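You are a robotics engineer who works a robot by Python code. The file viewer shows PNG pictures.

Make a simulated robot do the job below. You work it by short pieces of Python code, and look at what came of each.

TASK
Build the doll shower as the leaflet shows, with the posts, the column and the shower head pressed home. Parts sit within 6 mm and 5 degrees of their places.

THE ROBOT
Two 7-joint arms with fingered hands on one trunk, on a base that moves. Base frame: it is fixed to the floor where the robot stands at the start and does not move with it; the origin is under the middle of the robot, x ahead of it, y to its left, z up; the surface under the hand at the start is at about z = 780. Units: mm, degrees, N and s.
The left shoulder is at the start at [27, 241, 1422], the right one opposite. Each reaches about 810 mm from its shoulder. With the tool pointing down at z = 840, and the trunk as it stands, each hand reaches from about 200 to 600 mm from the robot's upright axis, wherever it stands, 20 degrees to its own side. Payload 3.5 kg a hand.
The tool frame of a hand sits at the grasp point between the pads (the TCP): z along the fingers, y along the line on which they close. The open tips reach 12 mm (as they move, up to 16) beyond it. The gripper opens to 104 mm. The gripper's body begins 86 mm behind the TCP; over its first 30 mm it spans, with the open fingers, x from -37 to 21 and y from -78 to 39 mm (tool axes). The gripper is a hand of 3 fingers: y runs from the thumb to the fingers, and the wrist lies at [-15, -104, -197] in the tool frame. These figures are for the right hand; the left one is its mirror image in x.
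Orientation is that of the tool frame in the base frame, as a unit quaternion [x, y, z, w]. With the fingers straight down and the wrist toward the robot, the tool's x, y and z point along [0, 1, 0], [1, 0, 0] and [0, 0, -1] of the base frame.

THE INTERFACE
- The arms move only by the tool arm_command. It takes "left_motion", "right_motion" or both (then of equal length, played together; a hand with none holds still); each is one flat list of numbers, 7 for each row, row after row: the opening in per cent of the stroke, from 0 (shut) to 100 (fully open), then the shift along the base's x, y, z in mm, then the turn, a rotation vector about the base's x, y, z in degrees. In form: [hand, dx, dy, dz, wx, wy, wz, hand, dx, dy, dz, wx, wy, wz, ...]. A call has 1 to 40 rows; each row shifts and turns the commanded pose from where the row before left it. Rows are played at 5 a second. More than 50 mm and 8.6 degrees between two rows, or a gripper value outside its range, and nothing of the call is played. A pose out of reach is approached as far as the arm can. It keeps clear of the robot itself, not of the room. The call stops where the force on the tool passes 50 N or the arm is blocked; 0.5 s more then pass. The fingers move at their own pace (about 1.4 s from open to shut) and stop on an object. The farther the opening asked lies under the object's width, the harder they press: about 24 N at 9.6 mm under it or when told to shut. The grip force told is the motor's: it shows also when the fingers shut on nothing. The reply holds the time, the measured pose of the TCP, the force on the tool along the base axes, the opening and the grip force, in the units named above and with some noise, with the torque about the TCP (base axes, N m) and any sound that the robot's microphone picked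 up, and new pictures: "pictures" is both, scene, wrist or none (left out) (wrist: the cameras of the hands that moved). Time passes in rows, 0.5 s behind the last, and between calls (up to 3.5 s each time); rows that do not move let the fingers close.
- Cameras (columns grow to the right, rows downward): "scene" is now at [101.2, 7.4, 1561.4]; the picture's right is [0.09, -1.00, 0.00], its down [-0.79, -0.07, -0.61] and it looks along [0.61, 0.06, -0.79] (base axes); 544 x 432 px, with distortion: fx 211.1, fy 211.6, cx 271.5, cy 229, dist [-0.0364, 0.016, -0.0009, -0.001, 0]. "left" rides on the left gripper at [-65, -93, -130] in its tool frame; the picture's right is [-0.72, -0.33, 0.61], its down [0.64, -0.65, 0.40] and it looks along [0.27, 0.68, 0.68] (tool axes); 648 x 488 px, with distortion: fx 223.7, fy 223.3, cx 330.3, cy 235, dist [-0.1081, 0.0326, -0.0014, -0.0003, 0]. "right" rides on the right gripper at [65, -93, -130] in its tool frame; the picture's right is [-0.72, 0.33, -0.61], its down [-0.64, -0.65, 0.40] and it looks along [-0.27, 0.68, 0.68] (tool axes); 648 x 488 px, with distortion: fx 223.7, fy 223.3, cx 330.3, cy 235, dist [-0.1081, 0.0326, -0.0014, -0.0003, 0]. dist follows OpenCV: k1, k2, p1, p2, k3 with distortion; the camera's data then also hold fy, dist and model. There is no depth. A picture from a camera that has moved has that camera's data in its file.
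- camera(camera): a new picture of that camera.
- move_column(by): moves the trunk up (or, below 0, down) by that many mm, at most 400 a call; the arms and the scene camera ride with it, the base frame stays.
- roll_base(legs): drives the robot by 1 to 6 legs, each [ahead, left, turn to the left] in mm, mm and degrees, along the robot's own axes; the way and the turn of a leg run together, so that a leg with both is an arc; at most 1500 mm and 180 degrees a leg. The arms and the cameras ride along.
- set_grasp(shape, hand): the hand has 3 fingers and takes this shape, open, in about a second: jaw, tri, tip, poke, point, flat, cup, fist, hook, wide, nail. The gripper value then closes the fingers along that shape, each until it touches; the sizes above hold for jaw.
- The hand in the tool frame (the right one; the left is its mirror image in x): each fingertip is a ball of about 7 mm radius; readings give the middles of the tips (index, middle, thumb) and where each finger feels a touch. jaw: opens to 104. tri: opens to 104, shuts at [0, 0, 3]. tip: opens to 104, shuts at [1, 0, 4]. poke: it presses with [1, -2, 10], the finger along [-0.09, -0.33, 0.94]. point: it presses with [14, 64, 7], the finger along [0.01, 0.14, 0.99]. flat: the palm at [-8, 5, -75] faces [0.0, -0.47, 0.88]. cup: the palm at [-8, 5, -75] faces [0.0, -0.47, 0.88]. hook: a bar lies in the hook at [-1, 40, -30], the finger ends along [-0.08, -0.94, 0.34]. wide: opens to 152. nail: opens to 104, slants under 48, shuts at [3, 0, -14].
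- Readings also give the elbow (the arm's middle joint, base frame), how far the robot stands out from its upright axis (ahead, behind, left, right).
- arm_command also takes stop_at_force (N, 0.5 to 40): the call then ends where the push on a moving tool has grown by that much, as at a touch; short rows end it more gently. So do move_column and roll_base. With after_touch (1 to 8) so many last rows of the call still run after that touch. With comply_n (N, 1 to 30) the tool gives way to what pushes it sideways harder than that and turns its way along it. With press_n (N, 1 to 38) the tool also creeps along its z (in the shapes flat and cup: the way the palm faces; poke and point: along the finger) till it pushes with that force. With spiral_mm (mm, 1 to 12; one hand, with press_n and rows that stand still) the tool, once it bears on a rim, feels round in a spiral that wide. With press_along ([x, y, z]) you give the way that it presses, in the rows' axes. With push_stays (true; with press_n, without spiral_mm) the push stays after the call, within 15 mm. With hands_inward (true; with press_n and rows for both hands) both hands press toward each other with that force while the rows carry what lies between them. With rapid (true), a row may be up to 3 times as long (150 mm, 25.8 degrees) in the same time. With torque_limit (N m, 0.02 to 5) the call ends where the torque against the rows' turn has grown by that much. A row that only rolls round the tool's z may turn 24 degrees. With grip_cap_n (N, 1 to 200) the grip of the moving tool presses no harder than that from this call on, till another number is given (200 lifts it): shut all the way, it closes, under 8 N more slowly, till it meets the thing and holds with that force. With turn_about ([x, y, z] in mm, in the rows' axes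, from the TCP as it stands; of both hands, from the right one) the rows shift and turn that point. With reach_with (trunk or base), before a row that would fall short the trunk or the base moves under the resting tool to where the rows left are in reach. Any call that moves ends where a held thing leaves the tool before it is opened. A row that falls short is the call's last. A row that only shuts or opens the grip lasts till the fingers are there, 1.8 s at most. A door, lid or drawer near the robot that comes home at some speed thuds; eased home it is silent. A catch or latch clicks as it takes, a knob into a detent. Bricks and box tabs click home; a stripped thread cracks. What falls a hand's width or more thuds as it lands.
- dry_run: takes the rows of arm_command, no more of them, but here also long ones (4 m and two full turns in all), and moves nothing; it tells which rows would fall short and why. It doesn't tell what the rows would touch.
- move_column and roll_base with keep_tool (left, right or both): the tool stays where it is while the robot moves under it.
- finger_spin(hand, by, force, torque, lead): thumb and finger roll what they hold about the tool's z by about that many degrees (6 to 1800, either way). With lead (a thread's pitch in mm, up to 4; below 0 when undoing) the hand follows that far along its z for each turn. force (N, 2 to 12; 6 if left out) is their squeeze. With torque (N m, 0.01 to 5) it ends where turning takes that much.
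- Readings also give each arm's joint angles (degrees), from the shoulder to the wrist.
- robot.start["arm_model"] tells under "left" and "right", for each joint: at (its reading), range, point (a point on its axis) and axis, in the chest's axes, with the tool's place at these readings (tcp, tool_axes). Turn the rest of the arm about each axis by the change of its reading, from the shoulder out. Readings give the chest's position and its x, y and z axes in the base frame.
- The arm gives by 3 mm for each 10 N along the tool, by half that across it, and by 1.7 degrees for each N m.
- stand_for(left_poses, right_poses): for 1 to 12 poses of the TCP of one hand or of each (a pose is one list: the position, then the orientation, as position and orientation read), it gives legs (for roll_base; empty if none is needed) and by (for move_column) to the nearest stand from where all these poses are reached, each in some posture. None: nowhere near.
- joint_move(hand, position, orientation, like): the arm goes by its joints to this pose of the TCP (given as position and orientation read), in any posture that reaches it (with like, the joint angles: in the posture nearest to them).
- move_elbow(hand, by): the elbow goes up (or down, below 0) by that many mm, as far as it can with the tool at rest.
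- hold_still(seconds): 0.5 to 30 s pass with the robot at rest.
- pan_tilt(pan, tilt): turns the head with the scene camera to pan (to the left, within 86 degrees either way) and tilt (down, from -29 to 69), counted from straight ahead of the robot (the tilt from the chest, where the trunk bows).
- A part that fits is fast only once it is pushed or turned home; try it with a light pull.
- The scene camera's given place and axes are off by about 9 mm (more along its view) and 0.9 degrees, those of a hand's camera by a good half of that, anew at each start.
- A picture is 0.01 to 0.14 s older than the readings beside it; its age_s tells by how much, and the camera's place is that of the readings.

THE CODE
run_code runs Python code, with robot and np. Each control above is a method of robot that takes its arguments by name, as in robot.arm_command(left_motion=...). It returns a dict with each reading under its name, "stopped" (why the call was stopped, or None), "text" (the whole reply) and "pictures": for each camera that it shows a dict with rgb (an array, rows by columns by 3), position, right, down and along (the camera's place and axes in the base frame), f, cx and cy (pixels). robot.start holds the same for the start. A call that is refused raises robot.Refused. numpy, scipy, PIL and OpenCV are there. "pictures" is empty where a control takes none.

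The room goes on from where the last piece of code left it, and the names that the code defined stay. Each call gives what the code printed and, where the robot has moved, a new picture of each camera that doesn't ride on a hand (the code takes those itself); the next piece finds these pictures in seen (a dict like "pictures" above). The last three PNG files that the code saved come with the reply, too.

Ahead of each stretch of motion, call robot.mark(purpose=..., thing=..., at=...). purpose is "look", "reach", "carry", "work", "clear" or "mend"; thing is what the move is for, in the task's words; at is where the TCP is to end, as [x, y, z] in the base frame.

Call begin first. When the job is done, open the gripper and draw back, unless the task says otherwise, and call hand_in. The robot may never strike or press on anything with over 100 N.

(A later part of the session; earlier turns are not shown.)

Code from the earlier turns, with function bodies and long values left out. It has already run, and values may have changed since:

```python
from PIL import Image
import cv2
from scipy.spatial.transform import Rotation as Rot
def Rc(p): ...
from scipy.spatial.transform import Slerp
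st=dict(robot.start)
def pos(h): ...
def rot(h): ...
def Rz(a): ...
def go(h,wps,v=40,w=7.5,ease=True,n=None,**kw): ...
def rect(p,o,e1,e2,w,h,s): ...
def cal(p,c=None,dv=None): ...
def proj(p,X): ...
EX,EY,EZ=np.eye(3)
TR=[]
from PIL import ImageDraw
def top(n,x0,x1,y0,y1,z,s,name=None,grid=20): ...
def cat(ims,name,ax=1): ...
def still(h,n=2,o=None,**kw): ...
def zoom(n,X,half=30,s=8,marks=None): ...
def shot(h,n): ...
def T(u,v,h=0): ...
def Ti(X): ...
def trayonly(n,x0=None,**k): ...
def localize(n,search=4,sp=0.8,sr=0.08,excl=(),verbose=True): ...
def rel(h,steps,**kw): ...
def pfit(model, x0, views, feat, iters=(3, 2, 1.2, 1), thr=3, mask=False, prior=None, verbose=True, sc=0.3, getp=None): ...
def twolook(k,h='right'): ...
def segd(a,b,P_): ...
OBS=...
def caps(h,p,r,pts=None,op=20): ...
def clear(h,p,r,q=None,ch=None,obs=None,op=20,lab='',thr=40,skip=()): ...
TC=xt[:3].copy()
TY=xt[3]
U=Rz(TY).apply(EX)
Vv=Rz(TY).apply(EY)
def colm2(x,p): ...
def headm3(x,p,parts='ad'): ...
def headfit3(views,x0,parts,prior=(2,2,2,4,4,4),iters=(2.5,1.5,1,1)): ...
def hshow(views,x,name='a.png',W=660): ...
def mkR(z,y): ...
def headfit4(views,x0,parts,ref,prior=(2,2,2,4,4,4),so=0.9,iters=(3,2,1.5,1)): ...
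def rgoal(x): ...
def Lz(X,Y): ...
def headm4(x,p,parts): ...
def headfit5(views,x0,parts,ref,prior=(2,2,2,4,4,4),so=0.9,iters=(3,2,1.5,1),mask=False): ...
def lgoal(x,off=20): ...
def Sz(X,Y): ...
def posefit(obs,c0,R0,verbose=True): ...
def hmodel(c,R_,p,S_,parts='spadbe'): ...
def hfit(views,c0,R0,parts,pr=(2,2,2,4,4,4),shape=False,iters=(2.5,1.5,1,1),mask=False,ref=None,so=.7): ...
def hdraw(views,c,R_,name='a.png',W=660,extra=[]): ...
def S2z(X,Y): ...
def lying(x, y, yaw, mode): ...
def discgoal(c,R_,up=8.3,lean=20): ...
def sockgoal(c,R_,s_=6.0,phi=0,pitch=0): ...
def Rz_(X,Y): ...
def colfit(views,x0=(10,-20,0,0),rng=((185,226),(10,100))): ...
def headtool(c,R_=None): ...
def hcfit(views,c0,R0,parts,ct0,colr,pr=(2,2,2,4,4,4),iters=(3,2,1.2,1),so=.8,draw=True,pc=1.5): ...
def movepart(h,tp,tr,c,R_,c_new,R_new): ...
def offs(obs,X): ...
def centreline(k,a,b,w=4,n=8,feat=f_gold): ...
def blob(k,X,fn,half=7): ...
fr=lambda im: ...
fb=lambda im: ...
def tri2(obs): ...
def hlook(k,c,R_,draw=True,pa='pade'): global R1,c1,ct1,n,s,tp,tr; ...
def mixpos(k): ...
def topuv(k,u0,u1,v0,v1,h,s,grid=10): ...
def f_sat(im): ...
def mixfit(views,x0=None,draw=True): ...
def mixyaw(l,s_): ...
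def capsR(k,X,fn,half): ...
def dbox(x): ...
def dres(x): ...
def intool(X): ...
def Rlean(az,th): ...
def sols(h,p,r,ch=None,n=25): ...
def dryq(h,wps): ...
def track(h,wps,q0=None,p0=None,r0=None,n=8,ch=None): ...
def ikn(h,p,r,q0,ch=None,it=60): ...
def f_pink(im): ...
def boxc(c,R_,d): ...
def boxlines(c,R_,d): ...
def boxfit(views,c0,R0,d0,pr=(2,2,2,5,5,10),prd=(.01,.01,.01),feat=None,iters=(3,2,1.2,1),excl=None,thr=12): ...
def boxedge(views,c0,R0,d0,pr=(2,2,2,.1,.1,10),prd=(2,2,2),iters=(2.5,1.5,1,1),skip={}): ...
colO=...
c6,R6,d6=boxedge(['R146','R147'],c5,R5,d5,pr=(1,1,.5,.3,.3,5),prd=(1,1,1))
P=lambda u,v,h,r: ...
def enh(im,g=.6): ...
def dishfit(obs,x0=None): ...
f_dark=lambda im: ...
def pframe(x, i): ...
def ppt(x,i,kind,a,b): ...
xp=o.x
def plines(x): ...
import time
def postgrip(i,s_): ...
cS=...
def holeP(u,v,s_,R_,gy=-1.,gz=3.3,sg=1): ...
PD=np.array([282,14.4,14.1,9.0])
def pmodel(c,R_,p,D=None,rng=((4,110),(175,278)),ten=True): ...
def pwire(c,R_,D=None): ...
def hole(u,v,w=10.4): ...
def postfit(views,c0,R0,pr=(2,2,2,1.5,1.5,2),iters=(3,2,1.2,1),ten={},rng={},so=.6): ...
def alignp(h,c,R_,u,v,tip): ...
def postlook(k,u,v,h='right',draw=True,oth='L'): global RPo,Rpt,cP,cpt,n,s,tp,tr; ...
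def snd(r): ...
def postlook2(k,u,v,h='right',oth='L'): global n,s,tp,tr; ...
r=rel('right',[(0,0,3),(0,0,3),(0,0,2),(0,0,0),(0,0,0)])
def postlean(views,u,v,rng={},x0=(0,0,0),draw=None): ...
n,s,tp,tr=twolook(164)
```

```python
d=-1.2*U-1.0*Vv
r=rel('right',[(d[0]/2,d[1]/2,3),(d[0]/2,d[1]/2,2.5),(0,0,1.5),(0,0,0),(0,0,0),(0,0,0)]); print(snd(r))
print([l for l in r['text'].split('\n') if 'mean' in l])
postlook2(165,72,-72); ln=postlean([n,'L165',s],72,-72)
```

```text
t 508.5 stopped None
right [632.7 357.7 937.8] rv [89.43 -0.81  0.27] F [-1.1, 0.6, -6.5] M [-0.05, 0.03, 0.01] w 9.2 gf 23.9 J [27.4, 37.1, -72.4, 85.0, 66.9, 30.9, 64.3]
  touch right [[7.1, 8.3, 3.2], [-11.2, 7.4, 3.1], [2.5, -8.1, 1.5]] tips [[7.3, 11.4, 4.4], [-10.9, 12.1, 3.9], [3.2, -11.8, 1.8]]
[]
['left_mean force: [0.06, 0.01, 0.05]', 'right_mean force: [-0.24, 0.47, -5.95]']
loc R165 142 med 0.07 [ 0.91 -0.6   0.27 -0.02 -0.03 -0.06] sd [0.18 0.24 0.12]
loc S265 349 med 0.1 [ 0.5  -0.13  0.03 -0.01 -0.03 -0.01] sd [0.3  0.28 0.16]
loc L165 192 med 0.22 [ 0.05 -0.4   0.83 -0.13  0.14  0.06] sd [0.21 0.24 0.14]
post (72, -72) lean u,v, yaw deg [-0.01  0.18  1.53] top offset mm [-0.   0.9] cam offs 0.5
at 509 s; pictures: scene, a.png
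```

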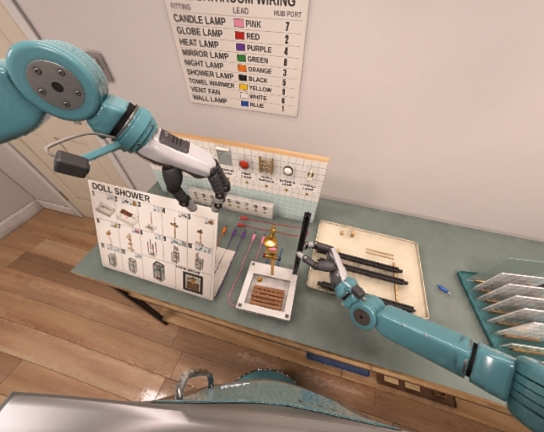

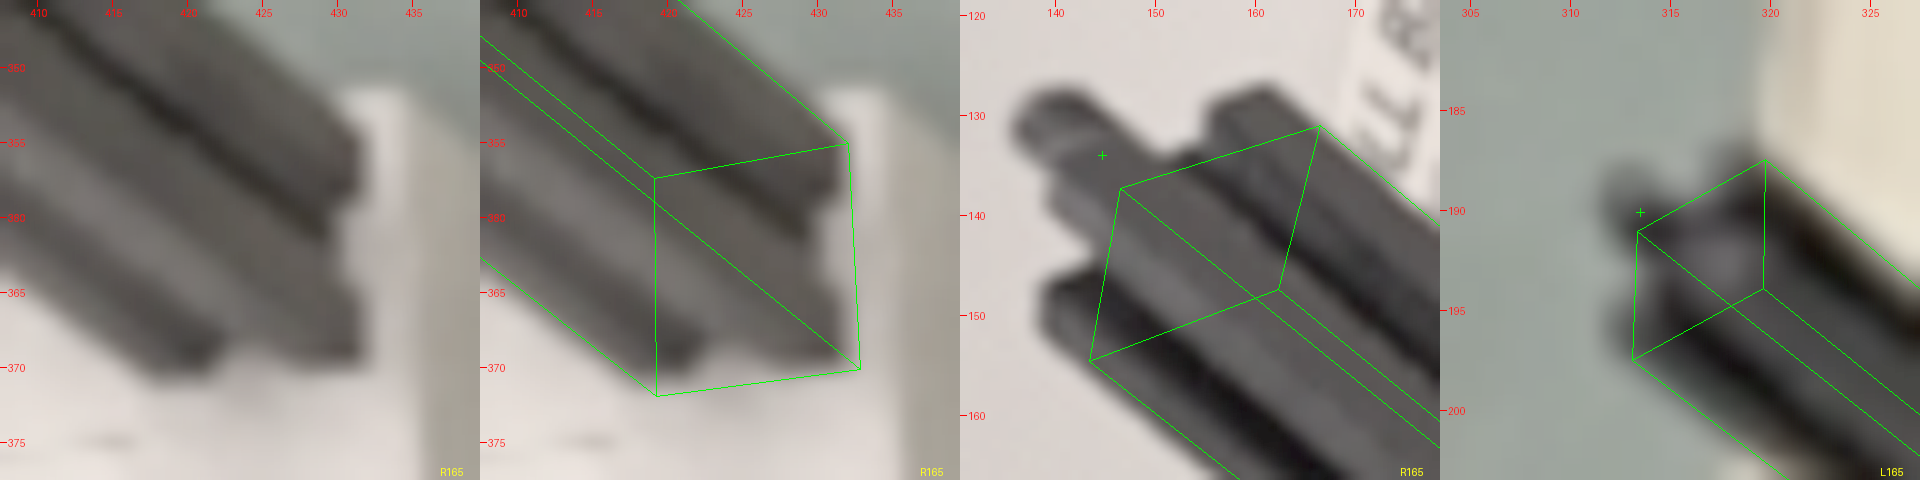

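```python
r=rel('right',[(0,0,-2),(0,0,-1.7),(0,0,0),(0,0,0)]); print(snd(r))
robot.mark(purpose='clear',thing='post',at=[float(x) for x in pos('right')-45*Vv])
r=still('right',2,o=34); print(snd(r))
postlook2(166,72,-72); ln=postlean([n,'L166',s],72,-72)
```

```text
t 509.4 stopped None
right [633.3 354.7 937.3] rv [89.54 -0.9   0.36] F [1.3, -0.1, -3.9] M [-0.05, -0.02, 0.03] w 9.2 gf 24.1 J [27.6, 36.8, -73.0, 83.9, 66.2, 31.6, 65.2]
  touch right [[8.1, 8.2, 2.9], [-10.7, 7.0, 2.8], [3.9, -7.9, 2.0]] tips [[8.2, 11.0, 4.0], [-10.9, 12.1, 3.9], [4.2, -12.7, 1.7]]
[]
t 511.0 stopped None
right [633.1 354.7 937.2] rv [89.6  -0.81  0.36] F [-0.2, -0.4, 0.4] M [0.02, 0.04, -0.02] w 34.2 gf 0.1 J [27.6, 36.7, -73.0, 83.9, 66.2, 31.7, 65.3]
[]
loc R166 144 med 0.13 [ 0.85 -1.32  0.46 -0.01  0.06  0.06] sd [0.17 0.24 0.13]
loc S266 350 med 0.1 [ 0.3   0.04  0.21  0.01 -0.02 -0.01] sd [0.3  0.28 0.16]
loc L166 192 med 0.19 [-0.07 -0.32  0.85 -0.12  0.13  0.04] sd [0.21 0.24 0.14]
post (72, -72) lean u,v, yaw deg [0.25 0.35 1.22] top offset mm [1.2 1.7] cam offs 0.6
at 511 s; pictures: scene, a.png
```

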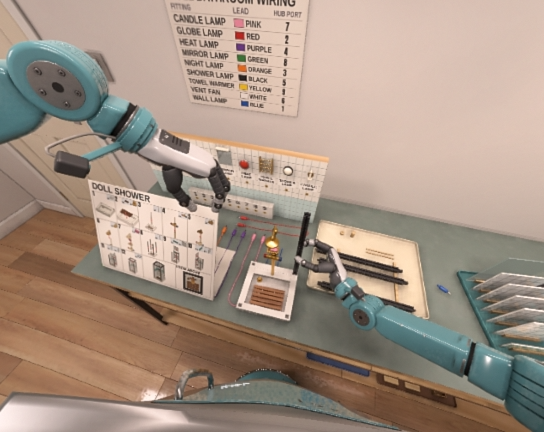

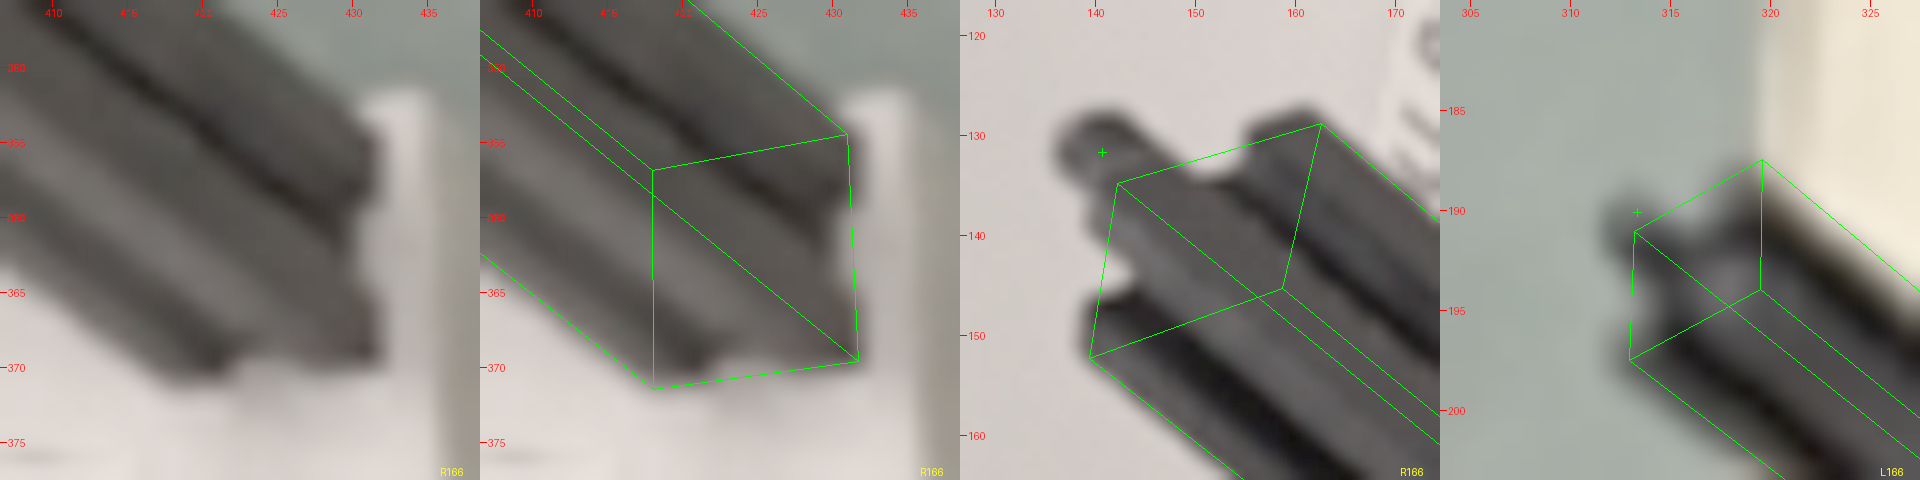

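```python
print(TC,TY); trayonly(['L156','S256']); trayonly(['L166','S266']); trayonly(['R166'])
cS,RS,dS=boxedge(['R159','R166','L166'],cS,Rz(TY-90)*Rot.from_rotvec([0,0,0]),d6,pr=(1,1,.5,3,3,5),prd=(.1,.1,.1),iters=(1.5,1,1))
print(Ti(cS),(Rz(90-TY)*RS).as_euler('zyx',degrees=True))
mk=boxlines(cS,RS,dS)
cat([zoom('R159',cS,20,14),zoom('R159',cS,20,14,marks=mk),zoom('L166',cS,10,28,marks=mk)],'a.png')
cat([enh(top('S266',600,790,-50,340,799.7,2.4)),enh(top('L166',600,790,-50,340,799.7,2.4))],'b.png',0)
```

```text
[553.25 423.7  802.57] 6.170913341356211
fit [553.32 423.58   6.15] sd [0.11 0.11 0.08] n 254 med 0.1
fit [553.   423.09   5.72] sd [0.11 0.11 0.08] n 249 med 0.1
fit [553.04 423.71   5.49] sd [0.13 0.14 0.12] n 54 med 0.16
fit [588.04 425.08 973.57   4.11  -5.26   4.55  16.94   9.3   10.06] sd [0.09 0.22 0.08 0.54 0.99 0.69 0.14 0.11 0.14] n 156 med 0.21
[ 34.74  -2.37 171.  ] [4.37 3.74 5.53]
at 511 s; pictures: a.png, b.png
```

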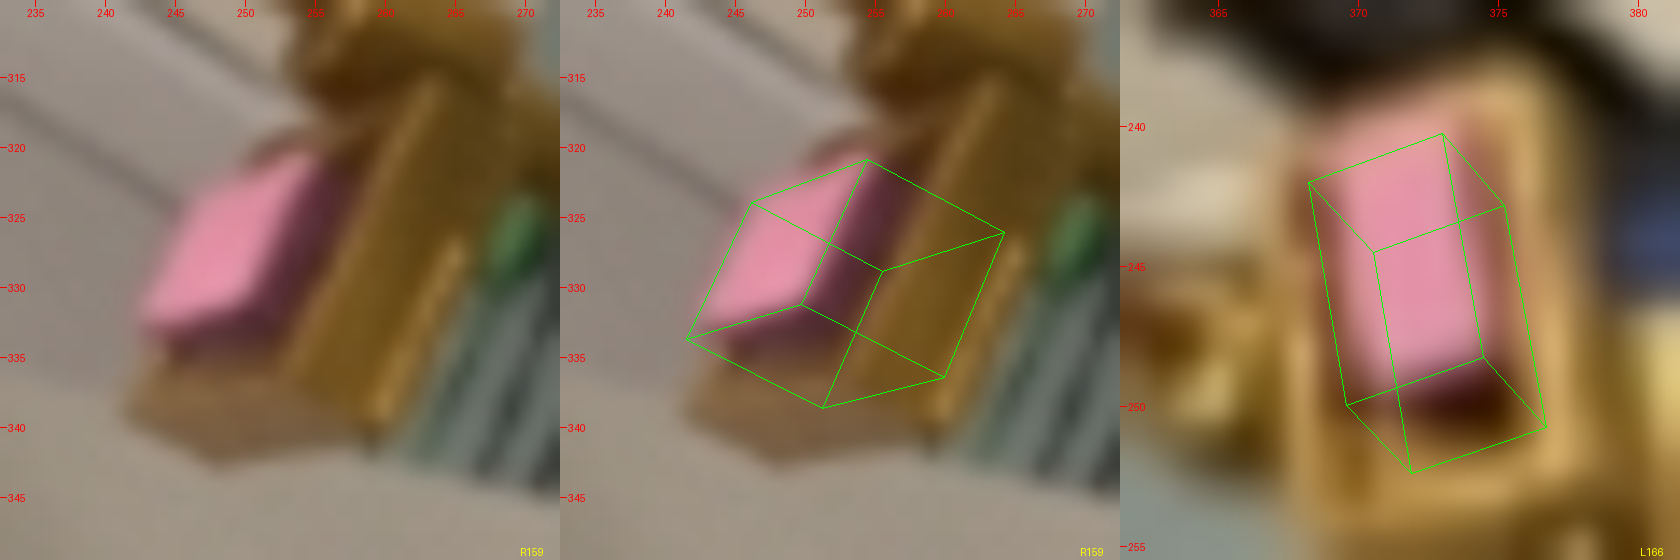

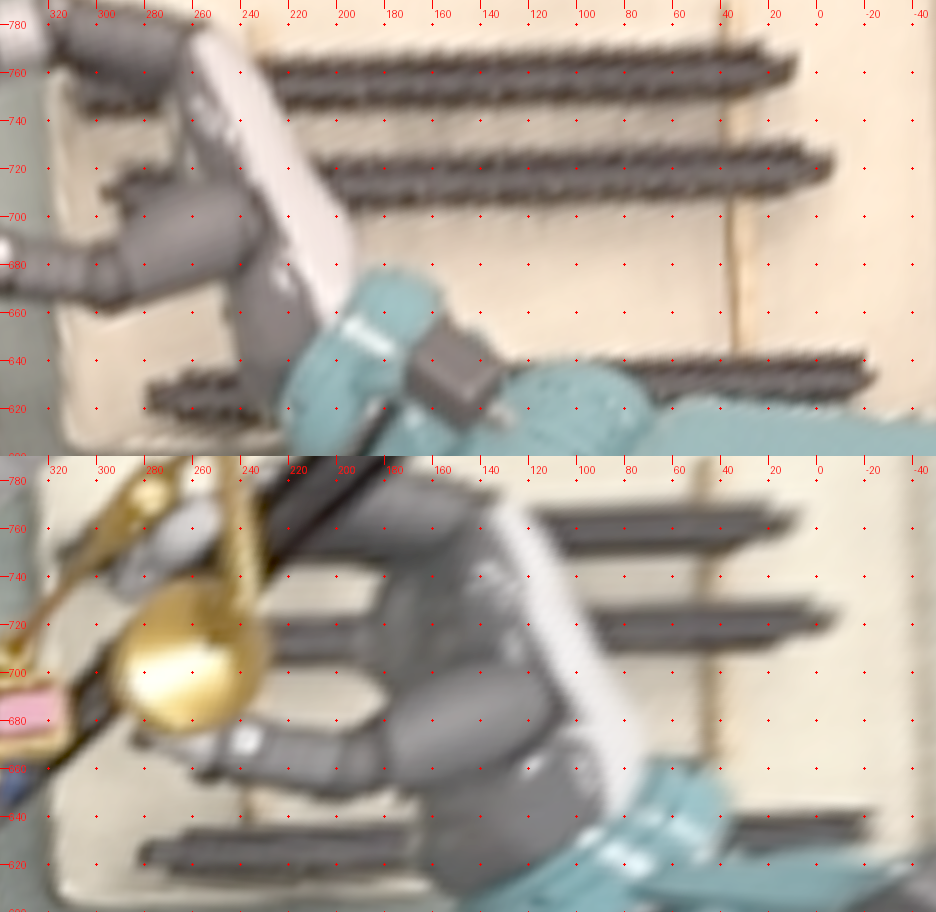

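```python
from scipy.ndimage import gaussian_filter, binary_dilation, binary_erosion
def facets_box(c,R_,d,ids):
    out=[]
    for ax in range(3):
        for sg in(-1,1):
            a,b=[i for i in range(3) if i!=ax]; q=[]
            for sa,sb in((1,1),(1,-1),(-1,-1),(-1,1)):
                v=np.zeros(3); v[ax]=sg; v[a]=sa; v[b]=sb; q.append(c+R_.apply(v*d/2))
            out.append((ids+2*ax+(sg>0),np.array(q),R_.apply(np.eye(3)[ax]*sg)))
    return out
def raycast(p,rays,boxes):
    # boxes: (centre,R,dims,idbase); returns facet id per ray
    best=np.full(len(rays),np.inf); idm=np.zeros(len(rays),int)
    for c,R_,d,ib in boxes:
        o=R_.inv().apply(p['position']-c); D=rays@R_.as_matrix()
        with np.errstate(divide='ignore'): t1=(-d/2-o)/D; t2=(d/2-o)/D
        tn=np.minimum(t1,t2); tf=np.maximum(t1,t2); ax=tn.argmax(1); t=tn.max(1); hit=(t<tf.min(1))&(t<best-1e-6)
        sg=(D[np.arange(len(D)),ax]<0).astype(int); best[hit]=t[hit]; idm[hit]=(np.array(ib)[2*ax+sg])[hit]
    return idm
def pixrays(p,x0,y0,w,h,ss):
    u,v=np.meshgrid(x0-.5+(np.arange(w*ss)+.5)/ss,y0-.5+(np.arange(h*ss)+.5)/ss)
    u=u+np.random.RandomState(0).uniform(-.5,.5,u.shape)/ss; v=v+np.random.RandomState(1).uniform(-.5,.5,u.shape)/ss
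    K=np.array([[p['f'],0,p['cx']],[0,p['fy'],p['cy']],[0,0,1]]); xy=cv2.undistortPointsIter(np.stack([u,v],-1).reshape(-1,1,2),K,np.array(p['dist']),None,None,(3,30,1e-9)).reshape(-1,2)
    return np.c_[xy,np.ones(len(xy))]@Rc(p).T
def dsboxes(x,off=0):
    Rd_=Rz(TY)*Rot.from_rotvec(np.radians([x[4],x[5],0]))*Rz(x[3]); c=T(*x[:3])+off; W,L_,H,t=x[9:13]; B=[]
    B.append((c+Rd_.apply([-(W-t)/2,0,0]),Rd_,np.array([t,L_,H]),[1,2,3,4,5,6]))
    B.append((c+Rd_.apply([(W-t)/2,0,0]),Rd_,np.array([t,L_,H]),[7,8,3,4,5,6]))
    B.append((c+Rd_.apply([0,-(L_-t)/2,0]),Rd_,np.array([W-.01,t,H]),[1,8,3,9,5,6]))
    B.append((c+Rd_.apply([0,(L_-t)/2,0]),Rd_,np.array([W-.01,t,H]),[1,8,10,4,5,6]))
    B.append((c+Rd_.apply([0,0,-(H-t)/2]),Rd_,np.array([W-.02,L_-.02,t]),[1,8,3,4,5,11]))
    B.append((c+Rd_.apply([x[6],x[7],x[16]-x[15]/2]),Rd_*Rz(x[8]),np.array([x[13],x[14],x[15]]),[12,13,14,15,16,17]))
    return B
def rcfit(views,x0,pri,bx=dsboxes,ctr=None,rad=22,ss=6,it=6,step=None,draw='a.png',grow=2):
    D=[]; x0=np.array(x0,float); nx=len(x0)
    for k in views:
        p=cal(k); u,v=proj(p,ctr)[0]; h=int(rad*p['f']/np.linalg.norm(ctr-p['position'])*1.1)+3; X0,Y0=int(u)-h,int(v)-h
        rays=pixrays(p,X0,Y0,2*h,2*h,ss); D.append((p,rays,p['rgb'][Y0:Y0+2*h,X0:X0+2*h].astype(float),2*h))
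    def rend(j,x,o,sg,mask=None):
        p,rays,im,w=D[j]; e1,e2=np.array(p['right']),np.array(p['down']); idm=raycast(p,rays,bx(x,o[0]*e1+o[1]*e2)).reshape(w*ss,w*ss)
        A=np.stack([gaussian_filter((idm==i).reshape(w,ss,w,ss).mean((1,3)),sg) for i in range(idm.max()+1) if (idm==i).any()],-1)
        if mask is None: return binary_dilation(A[...,0]<.5,iterations=grow) if grow>0 else (A[...,0]<.5)
        yy,xx=np.mgrid[:w,:w]/w-.5; Ab=np.concatenate([A]+[A[...,:1]*g[...,None] for g in(xx,yy,xx*yy,xx*xx,yy*yy)],-1)
        M=Ab[mask]; col=np.linalg.solve(M.T@M+1e-3*np.eye(M.shape[1]),M.T@im[mask]); return Ab@col
    x=np.r_[x0,np.zeros(2*len(views)),.7]; P_=np.r_[pri,np.full(2*len(views),.6),.3]; xi=x.copy(); stp=np.r_[step,np.full(2*len(views),.25),.08]
    for i in range(it):
        ms=[rend(j,x[:nx],x[nx+2*j:nx+2*j+2],x[-1]) for j in range(len(views))]
        rv=lambda j,x:(rend(j,x[:nx],x[nx+2*j:nx+2*j+2],x[-1],ms[j])-D[j][2])[ms[j]].ravel()
        H=np.diag(1/P_**2); g=(x-xi)/P_**2; rms=[]
        for j in range(len(views)):
            r=rv(j,x); w=1/(1+(r/8)**2)/20**2; J=np.zeros((len(r),len(x))); rms.append(np.median(abs(r)))
            for a in list(range(nx))+[nx+2*j,nx+2*j+1,len(x)-1]:
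                e=np.zeros(len(x)); e[a]=stp[a]; J[:,a]=(rv(j,x+e)-rv(j,x-e))/(2*stp[a])
            H+=J.T@(J*w[:,None]); g+=J.T@(w*r)
        x=x-1.3*np.linalg.solve(H,g)
    print('x',x[:nx].round(2),'\nsd',np.sqrt(np.diag(np.linalg.inv(H)))[:nx].round(2),'blur',x[-1].round(2),'med',np.round(rms,1))
    if draw:
        ims=[np.concatenate([np.array(Image.fromarray(np.clip(a,0,255).astype('u1')).resize((380,380),Image.BICUBIC)) for a in(D[j][2],rend(j,x[:nx],x[nx+2*j:nx+2*j+2],x[-1],ms[j]))],0) for j in range(min(5,len(views)))]
        cat(ims,draw)
    return x[:nx]
xs0=[36.3,-.7,169.1,0,0,-3.8, -1.5,-1.7,2, 19.6,29.4,8,1.6, 9.3,17,9,6.7]
prs=[1,1,1,4,2,2, 2,2,8, .5,.5,.5,.4, .3,.3,.1,.6]; stp=[.25,.25,.25,1,1,1,.25,.25,1.5,.3,.3,.3,.25,.3,.3,.3,.25]
t0=time.time(); xs=rcfit(['R159','R160','R161','L156','L157'],xs0,prs,ctr=T(36,-1,171),rad=20,ss=5,it=4,step=stp,grow=1); print(time.time()-t0)
```

```text
x [ 36.29  -0.87 169.04   0.77   0.94  -4.38  -1.03  -1.84   1.9   19.47  29.66   7.55   1.8    9.66  17.7    9.     7.  ] 
sd [0.17 0.24 0.16 0.28 0.22 0.35 0.11 0.14 0.68 0.14 0.22 0.11 0.12 0.12 0.19 0.1  0.07] blur 0.83 med [5.3 4.  4.5 7.  7.8]
66.8005576133728
at 511 s; pictures: a.png
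```

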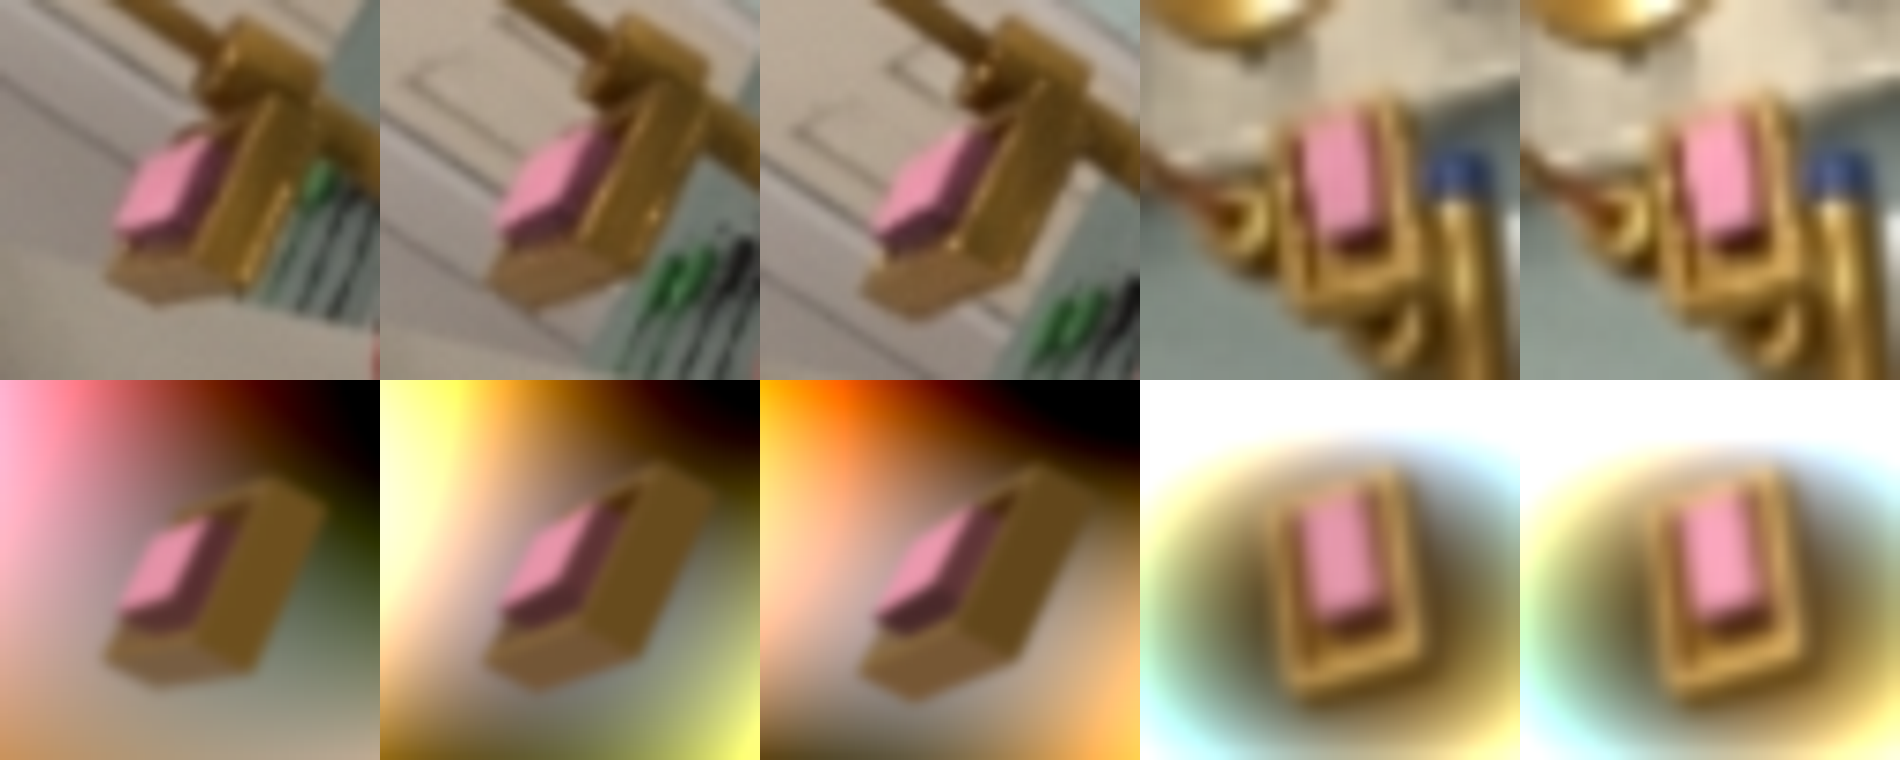

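```python
def side(k,v,u0,u1,h0,h1,s,grid=5):
    p=cal(k); im=rect(p,T(u0,v,h1),U,-EZ,u1-u0,h1-h0,s); I=Image.fromarray(enh(im,.7)); d=ImageDraw.Draw(I)
    for u in range(u0,u1+1,grid):
        d.text(((u-u0)*s+2,2),str(u),fill=(255,0,0))
        for h in range(h0,h1+1,grid): X,Y=(u-u0)*s,(h1-h)*s; d.ellipse([X-1,Y-1,X+1,Y+1],fill=(0,255,0))
    for h in range(h0,h1+1,grid): d.text((2,(h1-h)*s-5),str(h),fill=(255,0,0))
    return np.array(I)
def avgside(ks,v,u0,u1,h0,h1,s): return np.mean([side(k,v,u0,u1,h0,h1,s).astype(float) for k in ks],0).astype('u1')
cat([side('R160',-15.5,15,65,145,200,16),side('R160',-.8,15,65,145,200,16)],'a.png')
cat([side('R160',0,-15,75,0,275,3,grid=25),side('R166',0,-15,75,0,275,3,grid=25)],'b.png')
```

```text
at 511 s; pictures: a.png, b.png
```

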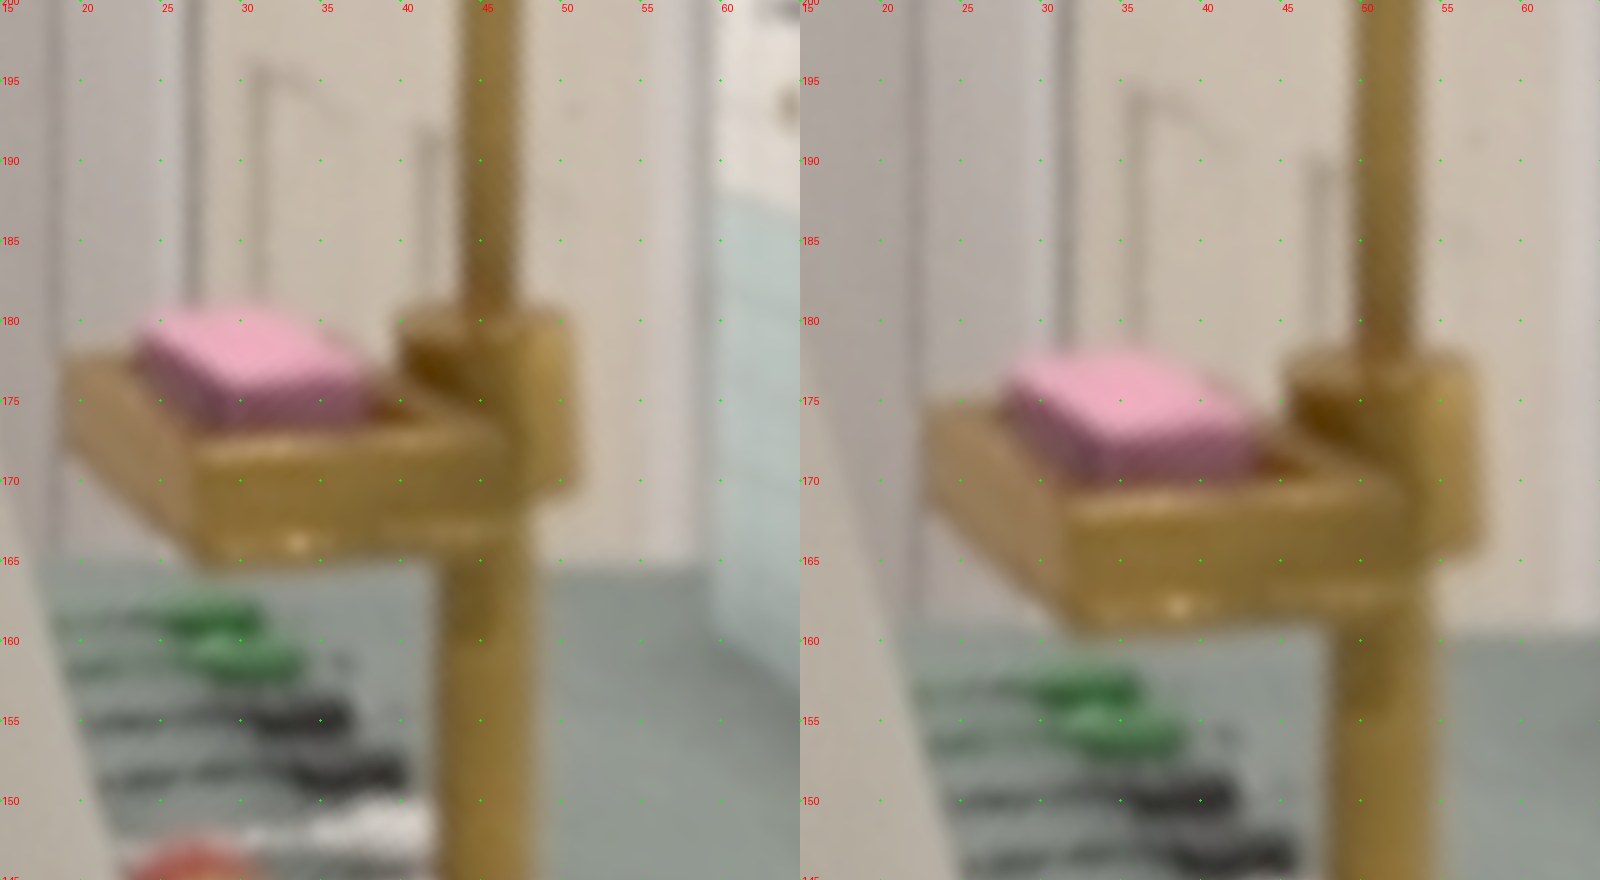

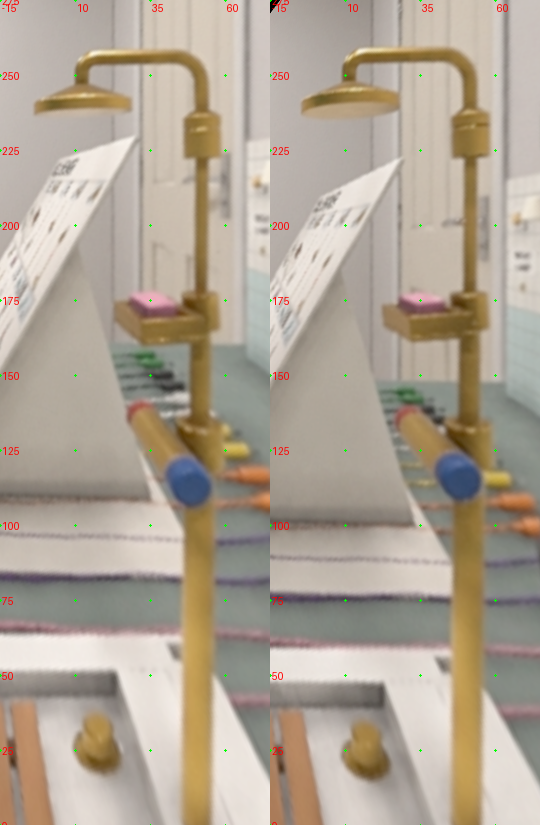

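```python
for t in TR:
    if t['pl']=='tray': t['dead']=True
for k in ('L166','S266','R166'): localize(k)
def settray(views):
    global TC,TY,U,Vv,colO
    x=trayonly(views); old=Ti(colO) if True else None
    TC=np.array([x[0],x[1],TC[2]]); TY=float(x[2]); U=Rz(TY).apply(EX); Vv=Rz(TY).apply(EY); colO=TC+Rz(TY).apply(old)
settray(['L166','S266','R166']); print(TC,TY)
# post A now
def lyfit(views,i,xg):
    def md(x,p):
        xx=xp.copy(); xx[6+3*i:9+3*i]=x[:3]; xx[0]=x[3]; o,ax,sd=pframe(xx,i); R_=Rot.from_matrix(np.c_[sd,np.cross(ax,sd),ax])
        return pmodel(o,R_,p,rng=((4,100),(100,190),(190,278)))
    x=pfit(md,np.r_[xg,xp[0]],views,f_dark,iters=(5,3,2,1.2,1),thr=10,prior=[5,2,2,.7],mask=True); return x
xA=lyfit(['S260','L160'],0,xp[6:9]+[-3,0,0])
xp[6:9]=xA[:3]
cat([zoom('S260',[630,120,800],60,7,marks=plines(xp)),enh(zoom('R158',(200,250),140,3,marks=plines(xp)))],'a.png')
OBS['postBR']=np.array([T(72+a,-72+b,h) for h in range(0,291,10) for a in(-7,7) for b in(-7,7)])
pA,RA=postgrip(0,150); print(pA)
```

```text
loc L166 145 med 0.16 [ 0.06 -0.09  0.63 -0.08  0.11  0.04] sd [0.22 0.24 0.16]
loc S266 305 med 0.09 [ 0.09  0.05  0.05  0.   -0.   -0.  ] sd [0.32 0.29 0.17]
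loc R166 138 med 0.1 [ 0.77 -1.13  0.25  0.01  0.09  0.05] sd [0.19 0.25 0.16]
fit [552.97 423.24   5.72] sd [0.09 0.09 0.07] n 304 med 0.13
[552.97 423.24 802.57] 5.717183685325133
fit [624.66 266.02   1.83 799.69] sd [0.35 0.32 0.08 0.68] n 84 med 0.15
[629.45 116.09 803.21]
at 511 s; pictures: a.png
```

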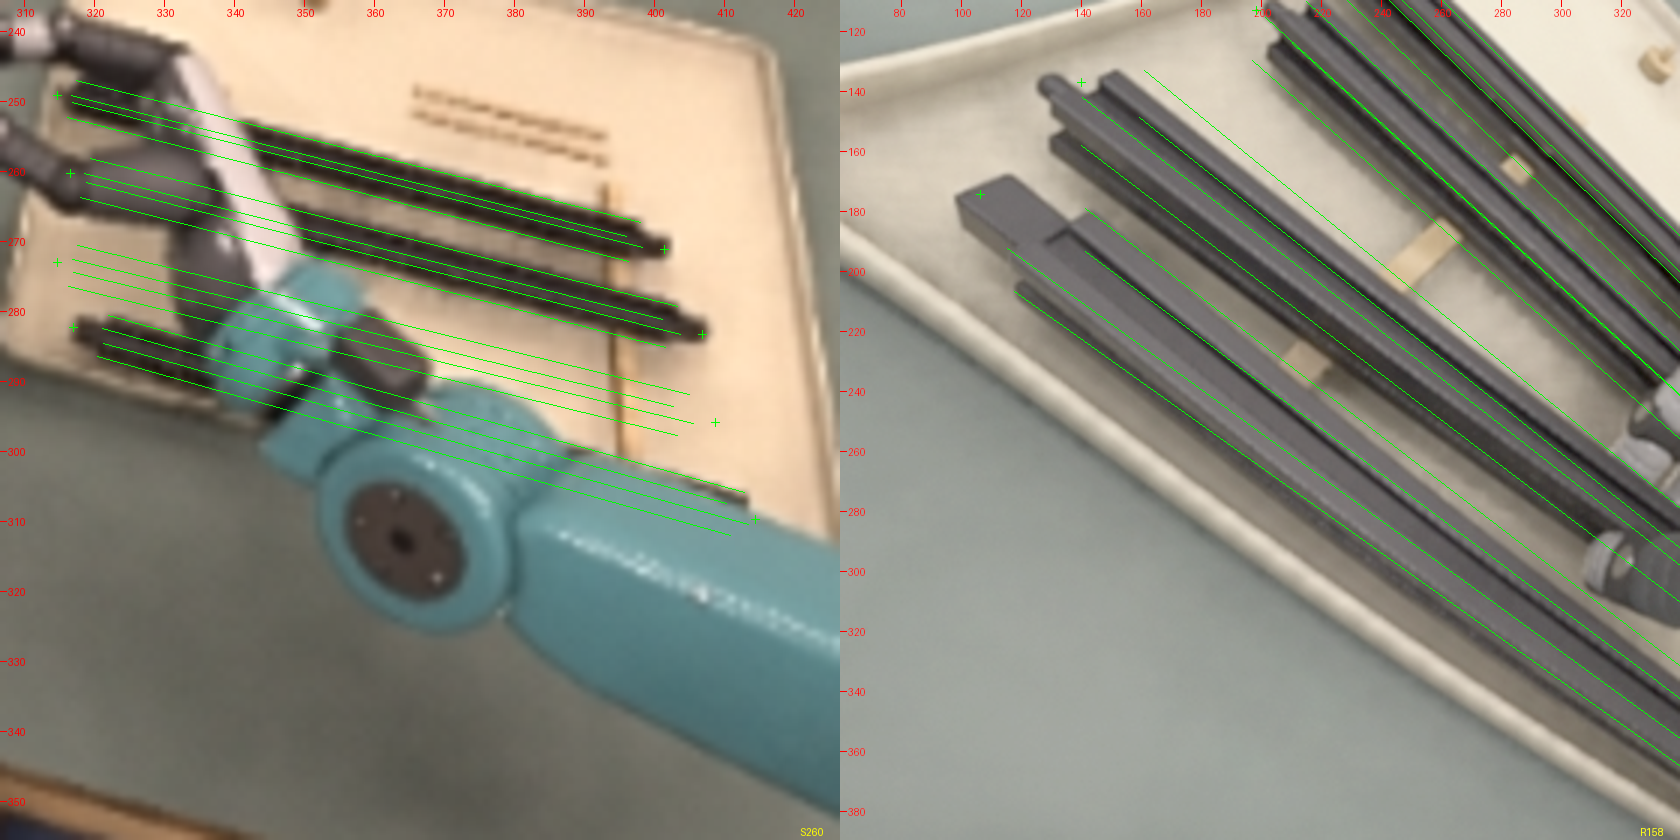

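```python
p0=pos('right'); r0=rot('right'); sl=Slerp([0,1],Rot.concatenate([r0,RA]))
wp=[(p0-40*Vv,r0,34,20),(np.array([640,200,905.]),sl(.55),30),(pA+[0,0,45],RA,24),(pA+[0,0,16],RA,20,12)]
for p,r,*_ in wp: clear('right',p,r,obs={**OBS,'col':colO},op=34,thr=30)
q=track('right',wp+[(pA,RA)]); print(dryq('right',wp+[(pA,RA)]))
RL=Rlean(TY,90); sl2=Slerp([0,1],Rot.concatenate([RA,RL]))
def postpts(p,r,sg,s_): return np.array([p+r.apply([sg*(z-s_),0,3]) for z in np.linspace(-14,290,30)])
def pathcheck(p0,r0,w,sg,s_,obs,nn=8):
    for wp_ in w:
        sl_=Slerp([0,1],Rot.concatenate([r0,wp_[1]])); best={}; lo=1e9
        for t in np.linspace(0,1,nn+1)[1:]:
            p=p0+(wp_[0]-p0)*t; r=sl_(t); pp=postpts(p,r,sg,s_); lo=min(lo,pp[:,2].min())
            for on,O in obs.items():
                b=min([(segd(a,b_,O).min()-rr,k) for k,(a,b_,rr) in caps('right',p,r,None,15).items()]+[(segd(pp[0],pp[-1],O).min()-10,'POST')])
                best[on]=min(best.get(on,(1e9,'')),b)
        print('  ',np.round(wp_[0]),'post low %.0f'%lo,[f'{k}-{b[1]} {b[0]:.0f}' for k,b in best.items() if b[0]<35]); p0,r0=wp_[0],wp_[1]
pBL=holeP(72,72,150,RL)
w2=[(pA+[5,0,30],RA,0,12),(np.array([600,160,915.]),sl2(.35),0),(np.array([530,280,980.]),sl2(.8),0),(T(-50,10,180),RL,0),(T(-10,68,178),RL,0),(pBL+[0,0,24],RL,0),(pBL,RL,0)]
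ob={k:OBS[k] for k in OBS if k not in('posts','column')}; ob['col']=colO
pathcheck(pA,RA,w2,-1,150,ob)
q=track('right',w2,q0=q,p0=pA,r0=RA); print(dryq('right',wp+[(pA,RA)]+w2))
```

```text
clear  ['postBR-thumb 24'] lowest flange 878
   clear  [] lowest middle 907
   clear  [] lowest middle 863
   clear  ['posts-index 7'] lowest middle 834
    [637. 316. 935.] [ 25.  41. -69.  84.  57.  32.  75.] e 0 elb [ 408.  -72. 1082.]
    [640. 200. 905.] [ -4.  40. -16. 111.  37. -37.  51.] e 0 elb [ 311. -105. 1069.]
    [629. 116. 848.] [  1.  40. -26. 114.   5. -66.  52.] e 0 elb [ 328.  -99. 1067.]
    [629. 116. 819.] [  1.  40. -29. 108.   3. -61.  55.] e 0 elb [ 329.  -96. 1065.]
    [629. 116. 803.] [  2.  39. -31. 105.   2. -58.  57.] e 0 elb [ 331.  -93. 1064.]
every row is in reach
   [634. 116. 833.] post low 804 []
   [600. 160. 915.] post low 832 []
   [530. 280. 980.] post low 821 []
   [502. 428. 983.] post low 818 ['col-POST 29']
   [536. 490. 981.] post low 817 ['col-POST 26']
   [614. 503. 977.] post low 813 ['col-thenar 11']
   [614. 503. 953.] post low 789 ['col-thenar 11']
    [634. 116. 833.] [  4.  42. -31. 110.   5. -63.  57.] e 0 elb [ 341. -104. 1075.]
    [600. 160. 915.] [ -2.  43. -44. 128. -34. -67.  43.] e 0 elb [ 313. -110. 1073.]
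    [530. 280. 980.] [ -3.  35. -64. 126. -76. -55.  15.] e 0 elb [ 289.  -77. 1047.]
    [502. 428. 983.] [  5.  16. -73. 108. -80. -45.  -5.] e 0 elb [ 301.   25. 1010.]
    [536. 490. 981.] [ 13.   6. -72.  96. -76. -44.  -4.] e 0 elb [ 328.   88. 1010.]
    [614. 503. 977.] [ 24.   5. -71.  86. -71. -40.   3.] e 0 elb [ 383.  105. 1028.]
    [614. 503. 953.] [ 26.   5. -74.  80. -76. -42.  11.] e 0 elb [ 388.  109. 1030.]
right hand would fall short: row 9, 10 (row 9: the arm would meet the robot's body; short by 84.0 mm and 13.0 degrees; another posture of the arm reaches the last pose; with reach_with the robot looks for a place from which the ro
at 511 s; pictures: scene
```

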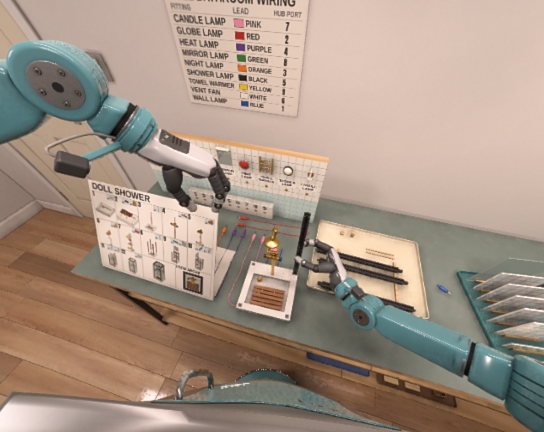

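```python
RLa=lambda a:Rlean(TY+a,90); sl2=Slerp([0,1],Rot.concatenate([RA,RLa(50)]))
w2=[(pA+[5,0,30],RA,0,12),(np.array([595,160,920.]),sl2(.35),0),(np.array([535,290,982.]),sl2(.85),0),(T(-45,10,180),RLa(48),0),(T(-5,66,178),RLa(26),0),(T(45,72,176),RLa(5),0),(pBL+[0,0,24],RL,0),(pBL,RL,0)]
pathcheck(pA,RA,w2,-1,150,ob)
q=track('right',wp+[(pA,RA)]+w2); print(dryq('right',wp+[(pA,RA)]+w2))
```

```text
[634. 116. 833.] post low 804 []
   [595. 160. 920.] post low 836 []
   [535. 290. 982.] post low 823 []
   [507. 429. 983.] post low 819 ['col-POST 24']
   [541. 488. 981.] post low 817 ['col-POST 23']
   [591. 499. 979.] post low 815 ['col-thenar 18']
   [614. 503. 977.] post low 813 ['col-thenar 11']
   [614. 503. 953.] post low 789 ['col-thenar 11']
    [637. 316. 935.] [ 25.  41. -69.  84.  57.  32.  75.] e 0 elb [ 408.  -72. 1082.]
    [640. 200. 905.] [ -4.  40. -16. 111.  37. -37.  51.] e 0 elb [ 311. -105. 1069.]
    [629. 116. 848.] [  1.  40. -26. 114.   5. -66.  52.] e 0 elb [ 328.  -99. 1067.]
    [629. 116. 819.] [  1.  40. -29. 108.   3. -61.  55.] e 0 elb [ 329.  -96. 1065.]
    [629. 116. 803.] [  2.  39. -31. 105.   2. -58.  57.] e 0 elb [ 331.  -93. 1064.]
    [634. 116. 833.] [  4.  42. -31. 110.   5. -63.  57.] e 0 elb [ 341. -104. 1075.]
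    [595. 160. 920.] [-14.  54. -35. 126. -48. -37.  63.] e 0 elb [ 291. -158. 1117.]
    [535. 290. 982.] [  32.   60.  -89.  114. -131.  -34.   95.] e 0 elb [ 412. -143. 1155.]
    [507. 429. 983.] [  53.   38. -106.  106. -119.  -26.   73.] e 0 elb [ 492.  -35. 1135.]
    [541. 488. 981.] [ 26.  22. -76. 101. -75. -19.  13.] e 0 elb [ 404.   21. 1041.]
    [591. 499. 979.] [ 21.   8. -70.  91. -71. -35.   0.] e 0 elb [ 372.   85. 1022.]
    [614. 503. 977.] [ 25.   5. -71.  86. -71. -40.   3.] e 0 elb [ 384.  105. 1028.]
    [614. 503. 953.] [ 26.   5. -74.  80. -76. -42.  11.] e 0 elb [ 388.  109. 1030.]
every row is in reach
at 511 s; pictures: scene
```

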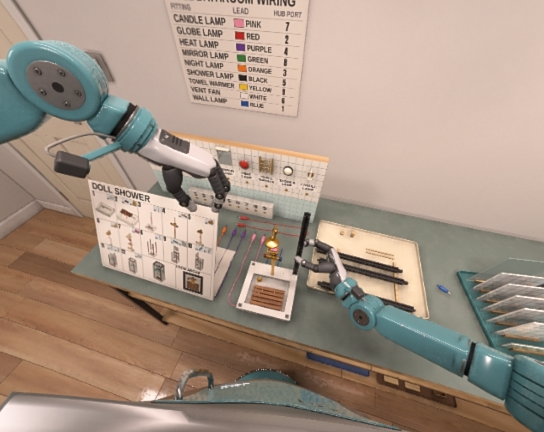

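```python
go('right',wp[:1],v=20)
robot.mark(purpose='reach',thing='post',at=[float(x) for x in pA])
go('right',wp[1:],v=35)
n,s,tp,tr=twolook(167)
tips=[tp+tr.apply(x) for x in st['right_fingertips']]; print(st['right_fingertips'],np.round(tips,1))
shot('left','L167'); localize('L167')
xA=lyfit([n,'L167'],0,xp[6:9]); xp[6:9]=xA[:3]
cat([enh(zoom(n,tp,60,7,marks=plines(xp)+tips),.6),enh(zoom('L167',tp,20,21,marks=plines(xp)+tips),.6)],'a.png')
cat([enh(top(n,595,660,40,260,795,5,grid=10)),enh(top('L167',595,660,40,260,795,5,grid=10))],'b.png',0)
```

```text
t 512.0 stopped None
right [637.3 314.4 936.5] rv [89.54 -0.9   0.36] F [0.7, 0.8, -0.6] M [-0.02, 0.0, 0.01] w 34.2 gf 0.0 J [28.0, 42.4, -74.7, 85.0, 63.0, 34.7, 71.4]
t 514.7 stopped None
right [634.6 168.9 882.5] rv [25.5  -0.49  1.72] F [0.2, -0.6, 0.0] M [-0.01, -0.01, 0.02] w 28.7 gf 0.1 J [90.7, 53.5, -145.4, 113.9, 163.8, 40.2, -23.7]
  !! right hand out of reach, approached as far as the arm can: row 10 (row 10: joint 3, 5 at its end (1 is at the shoulder); short by 8.0 mm and 4.0 degrees)
loc R167 82 med 0.07 [-0.26  0.27  0.32 -0.08  0.    0.05] sd [0.28 0.32 0.22]
loc S267 302 med 0.09 [ 0.43  0.13  0.1   0.01 -0.02 -0.  ] sd [0.34 0.32 0.2 ]
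[[5.7, 20.9, 3.8], [-11.4, 21.9, 3.7], [0.6, -22.7, 2.7]] [[655.6 175.9 880.9]
 [657.1 160.4 873.7]
 [612.1 169.7 879.1]]
loc L167 144 med 0.16 [ 0.1  -0.28  0.7  -0.09  0.11  0.04] sd [0.22 0.25 0.16]
fit [624.75 265.17   1.73 800.12] sd [0.23 0.33 0.03 0.59] n 136 med 0.18
at 515 s; pictures: scene, a.png, b.png
```

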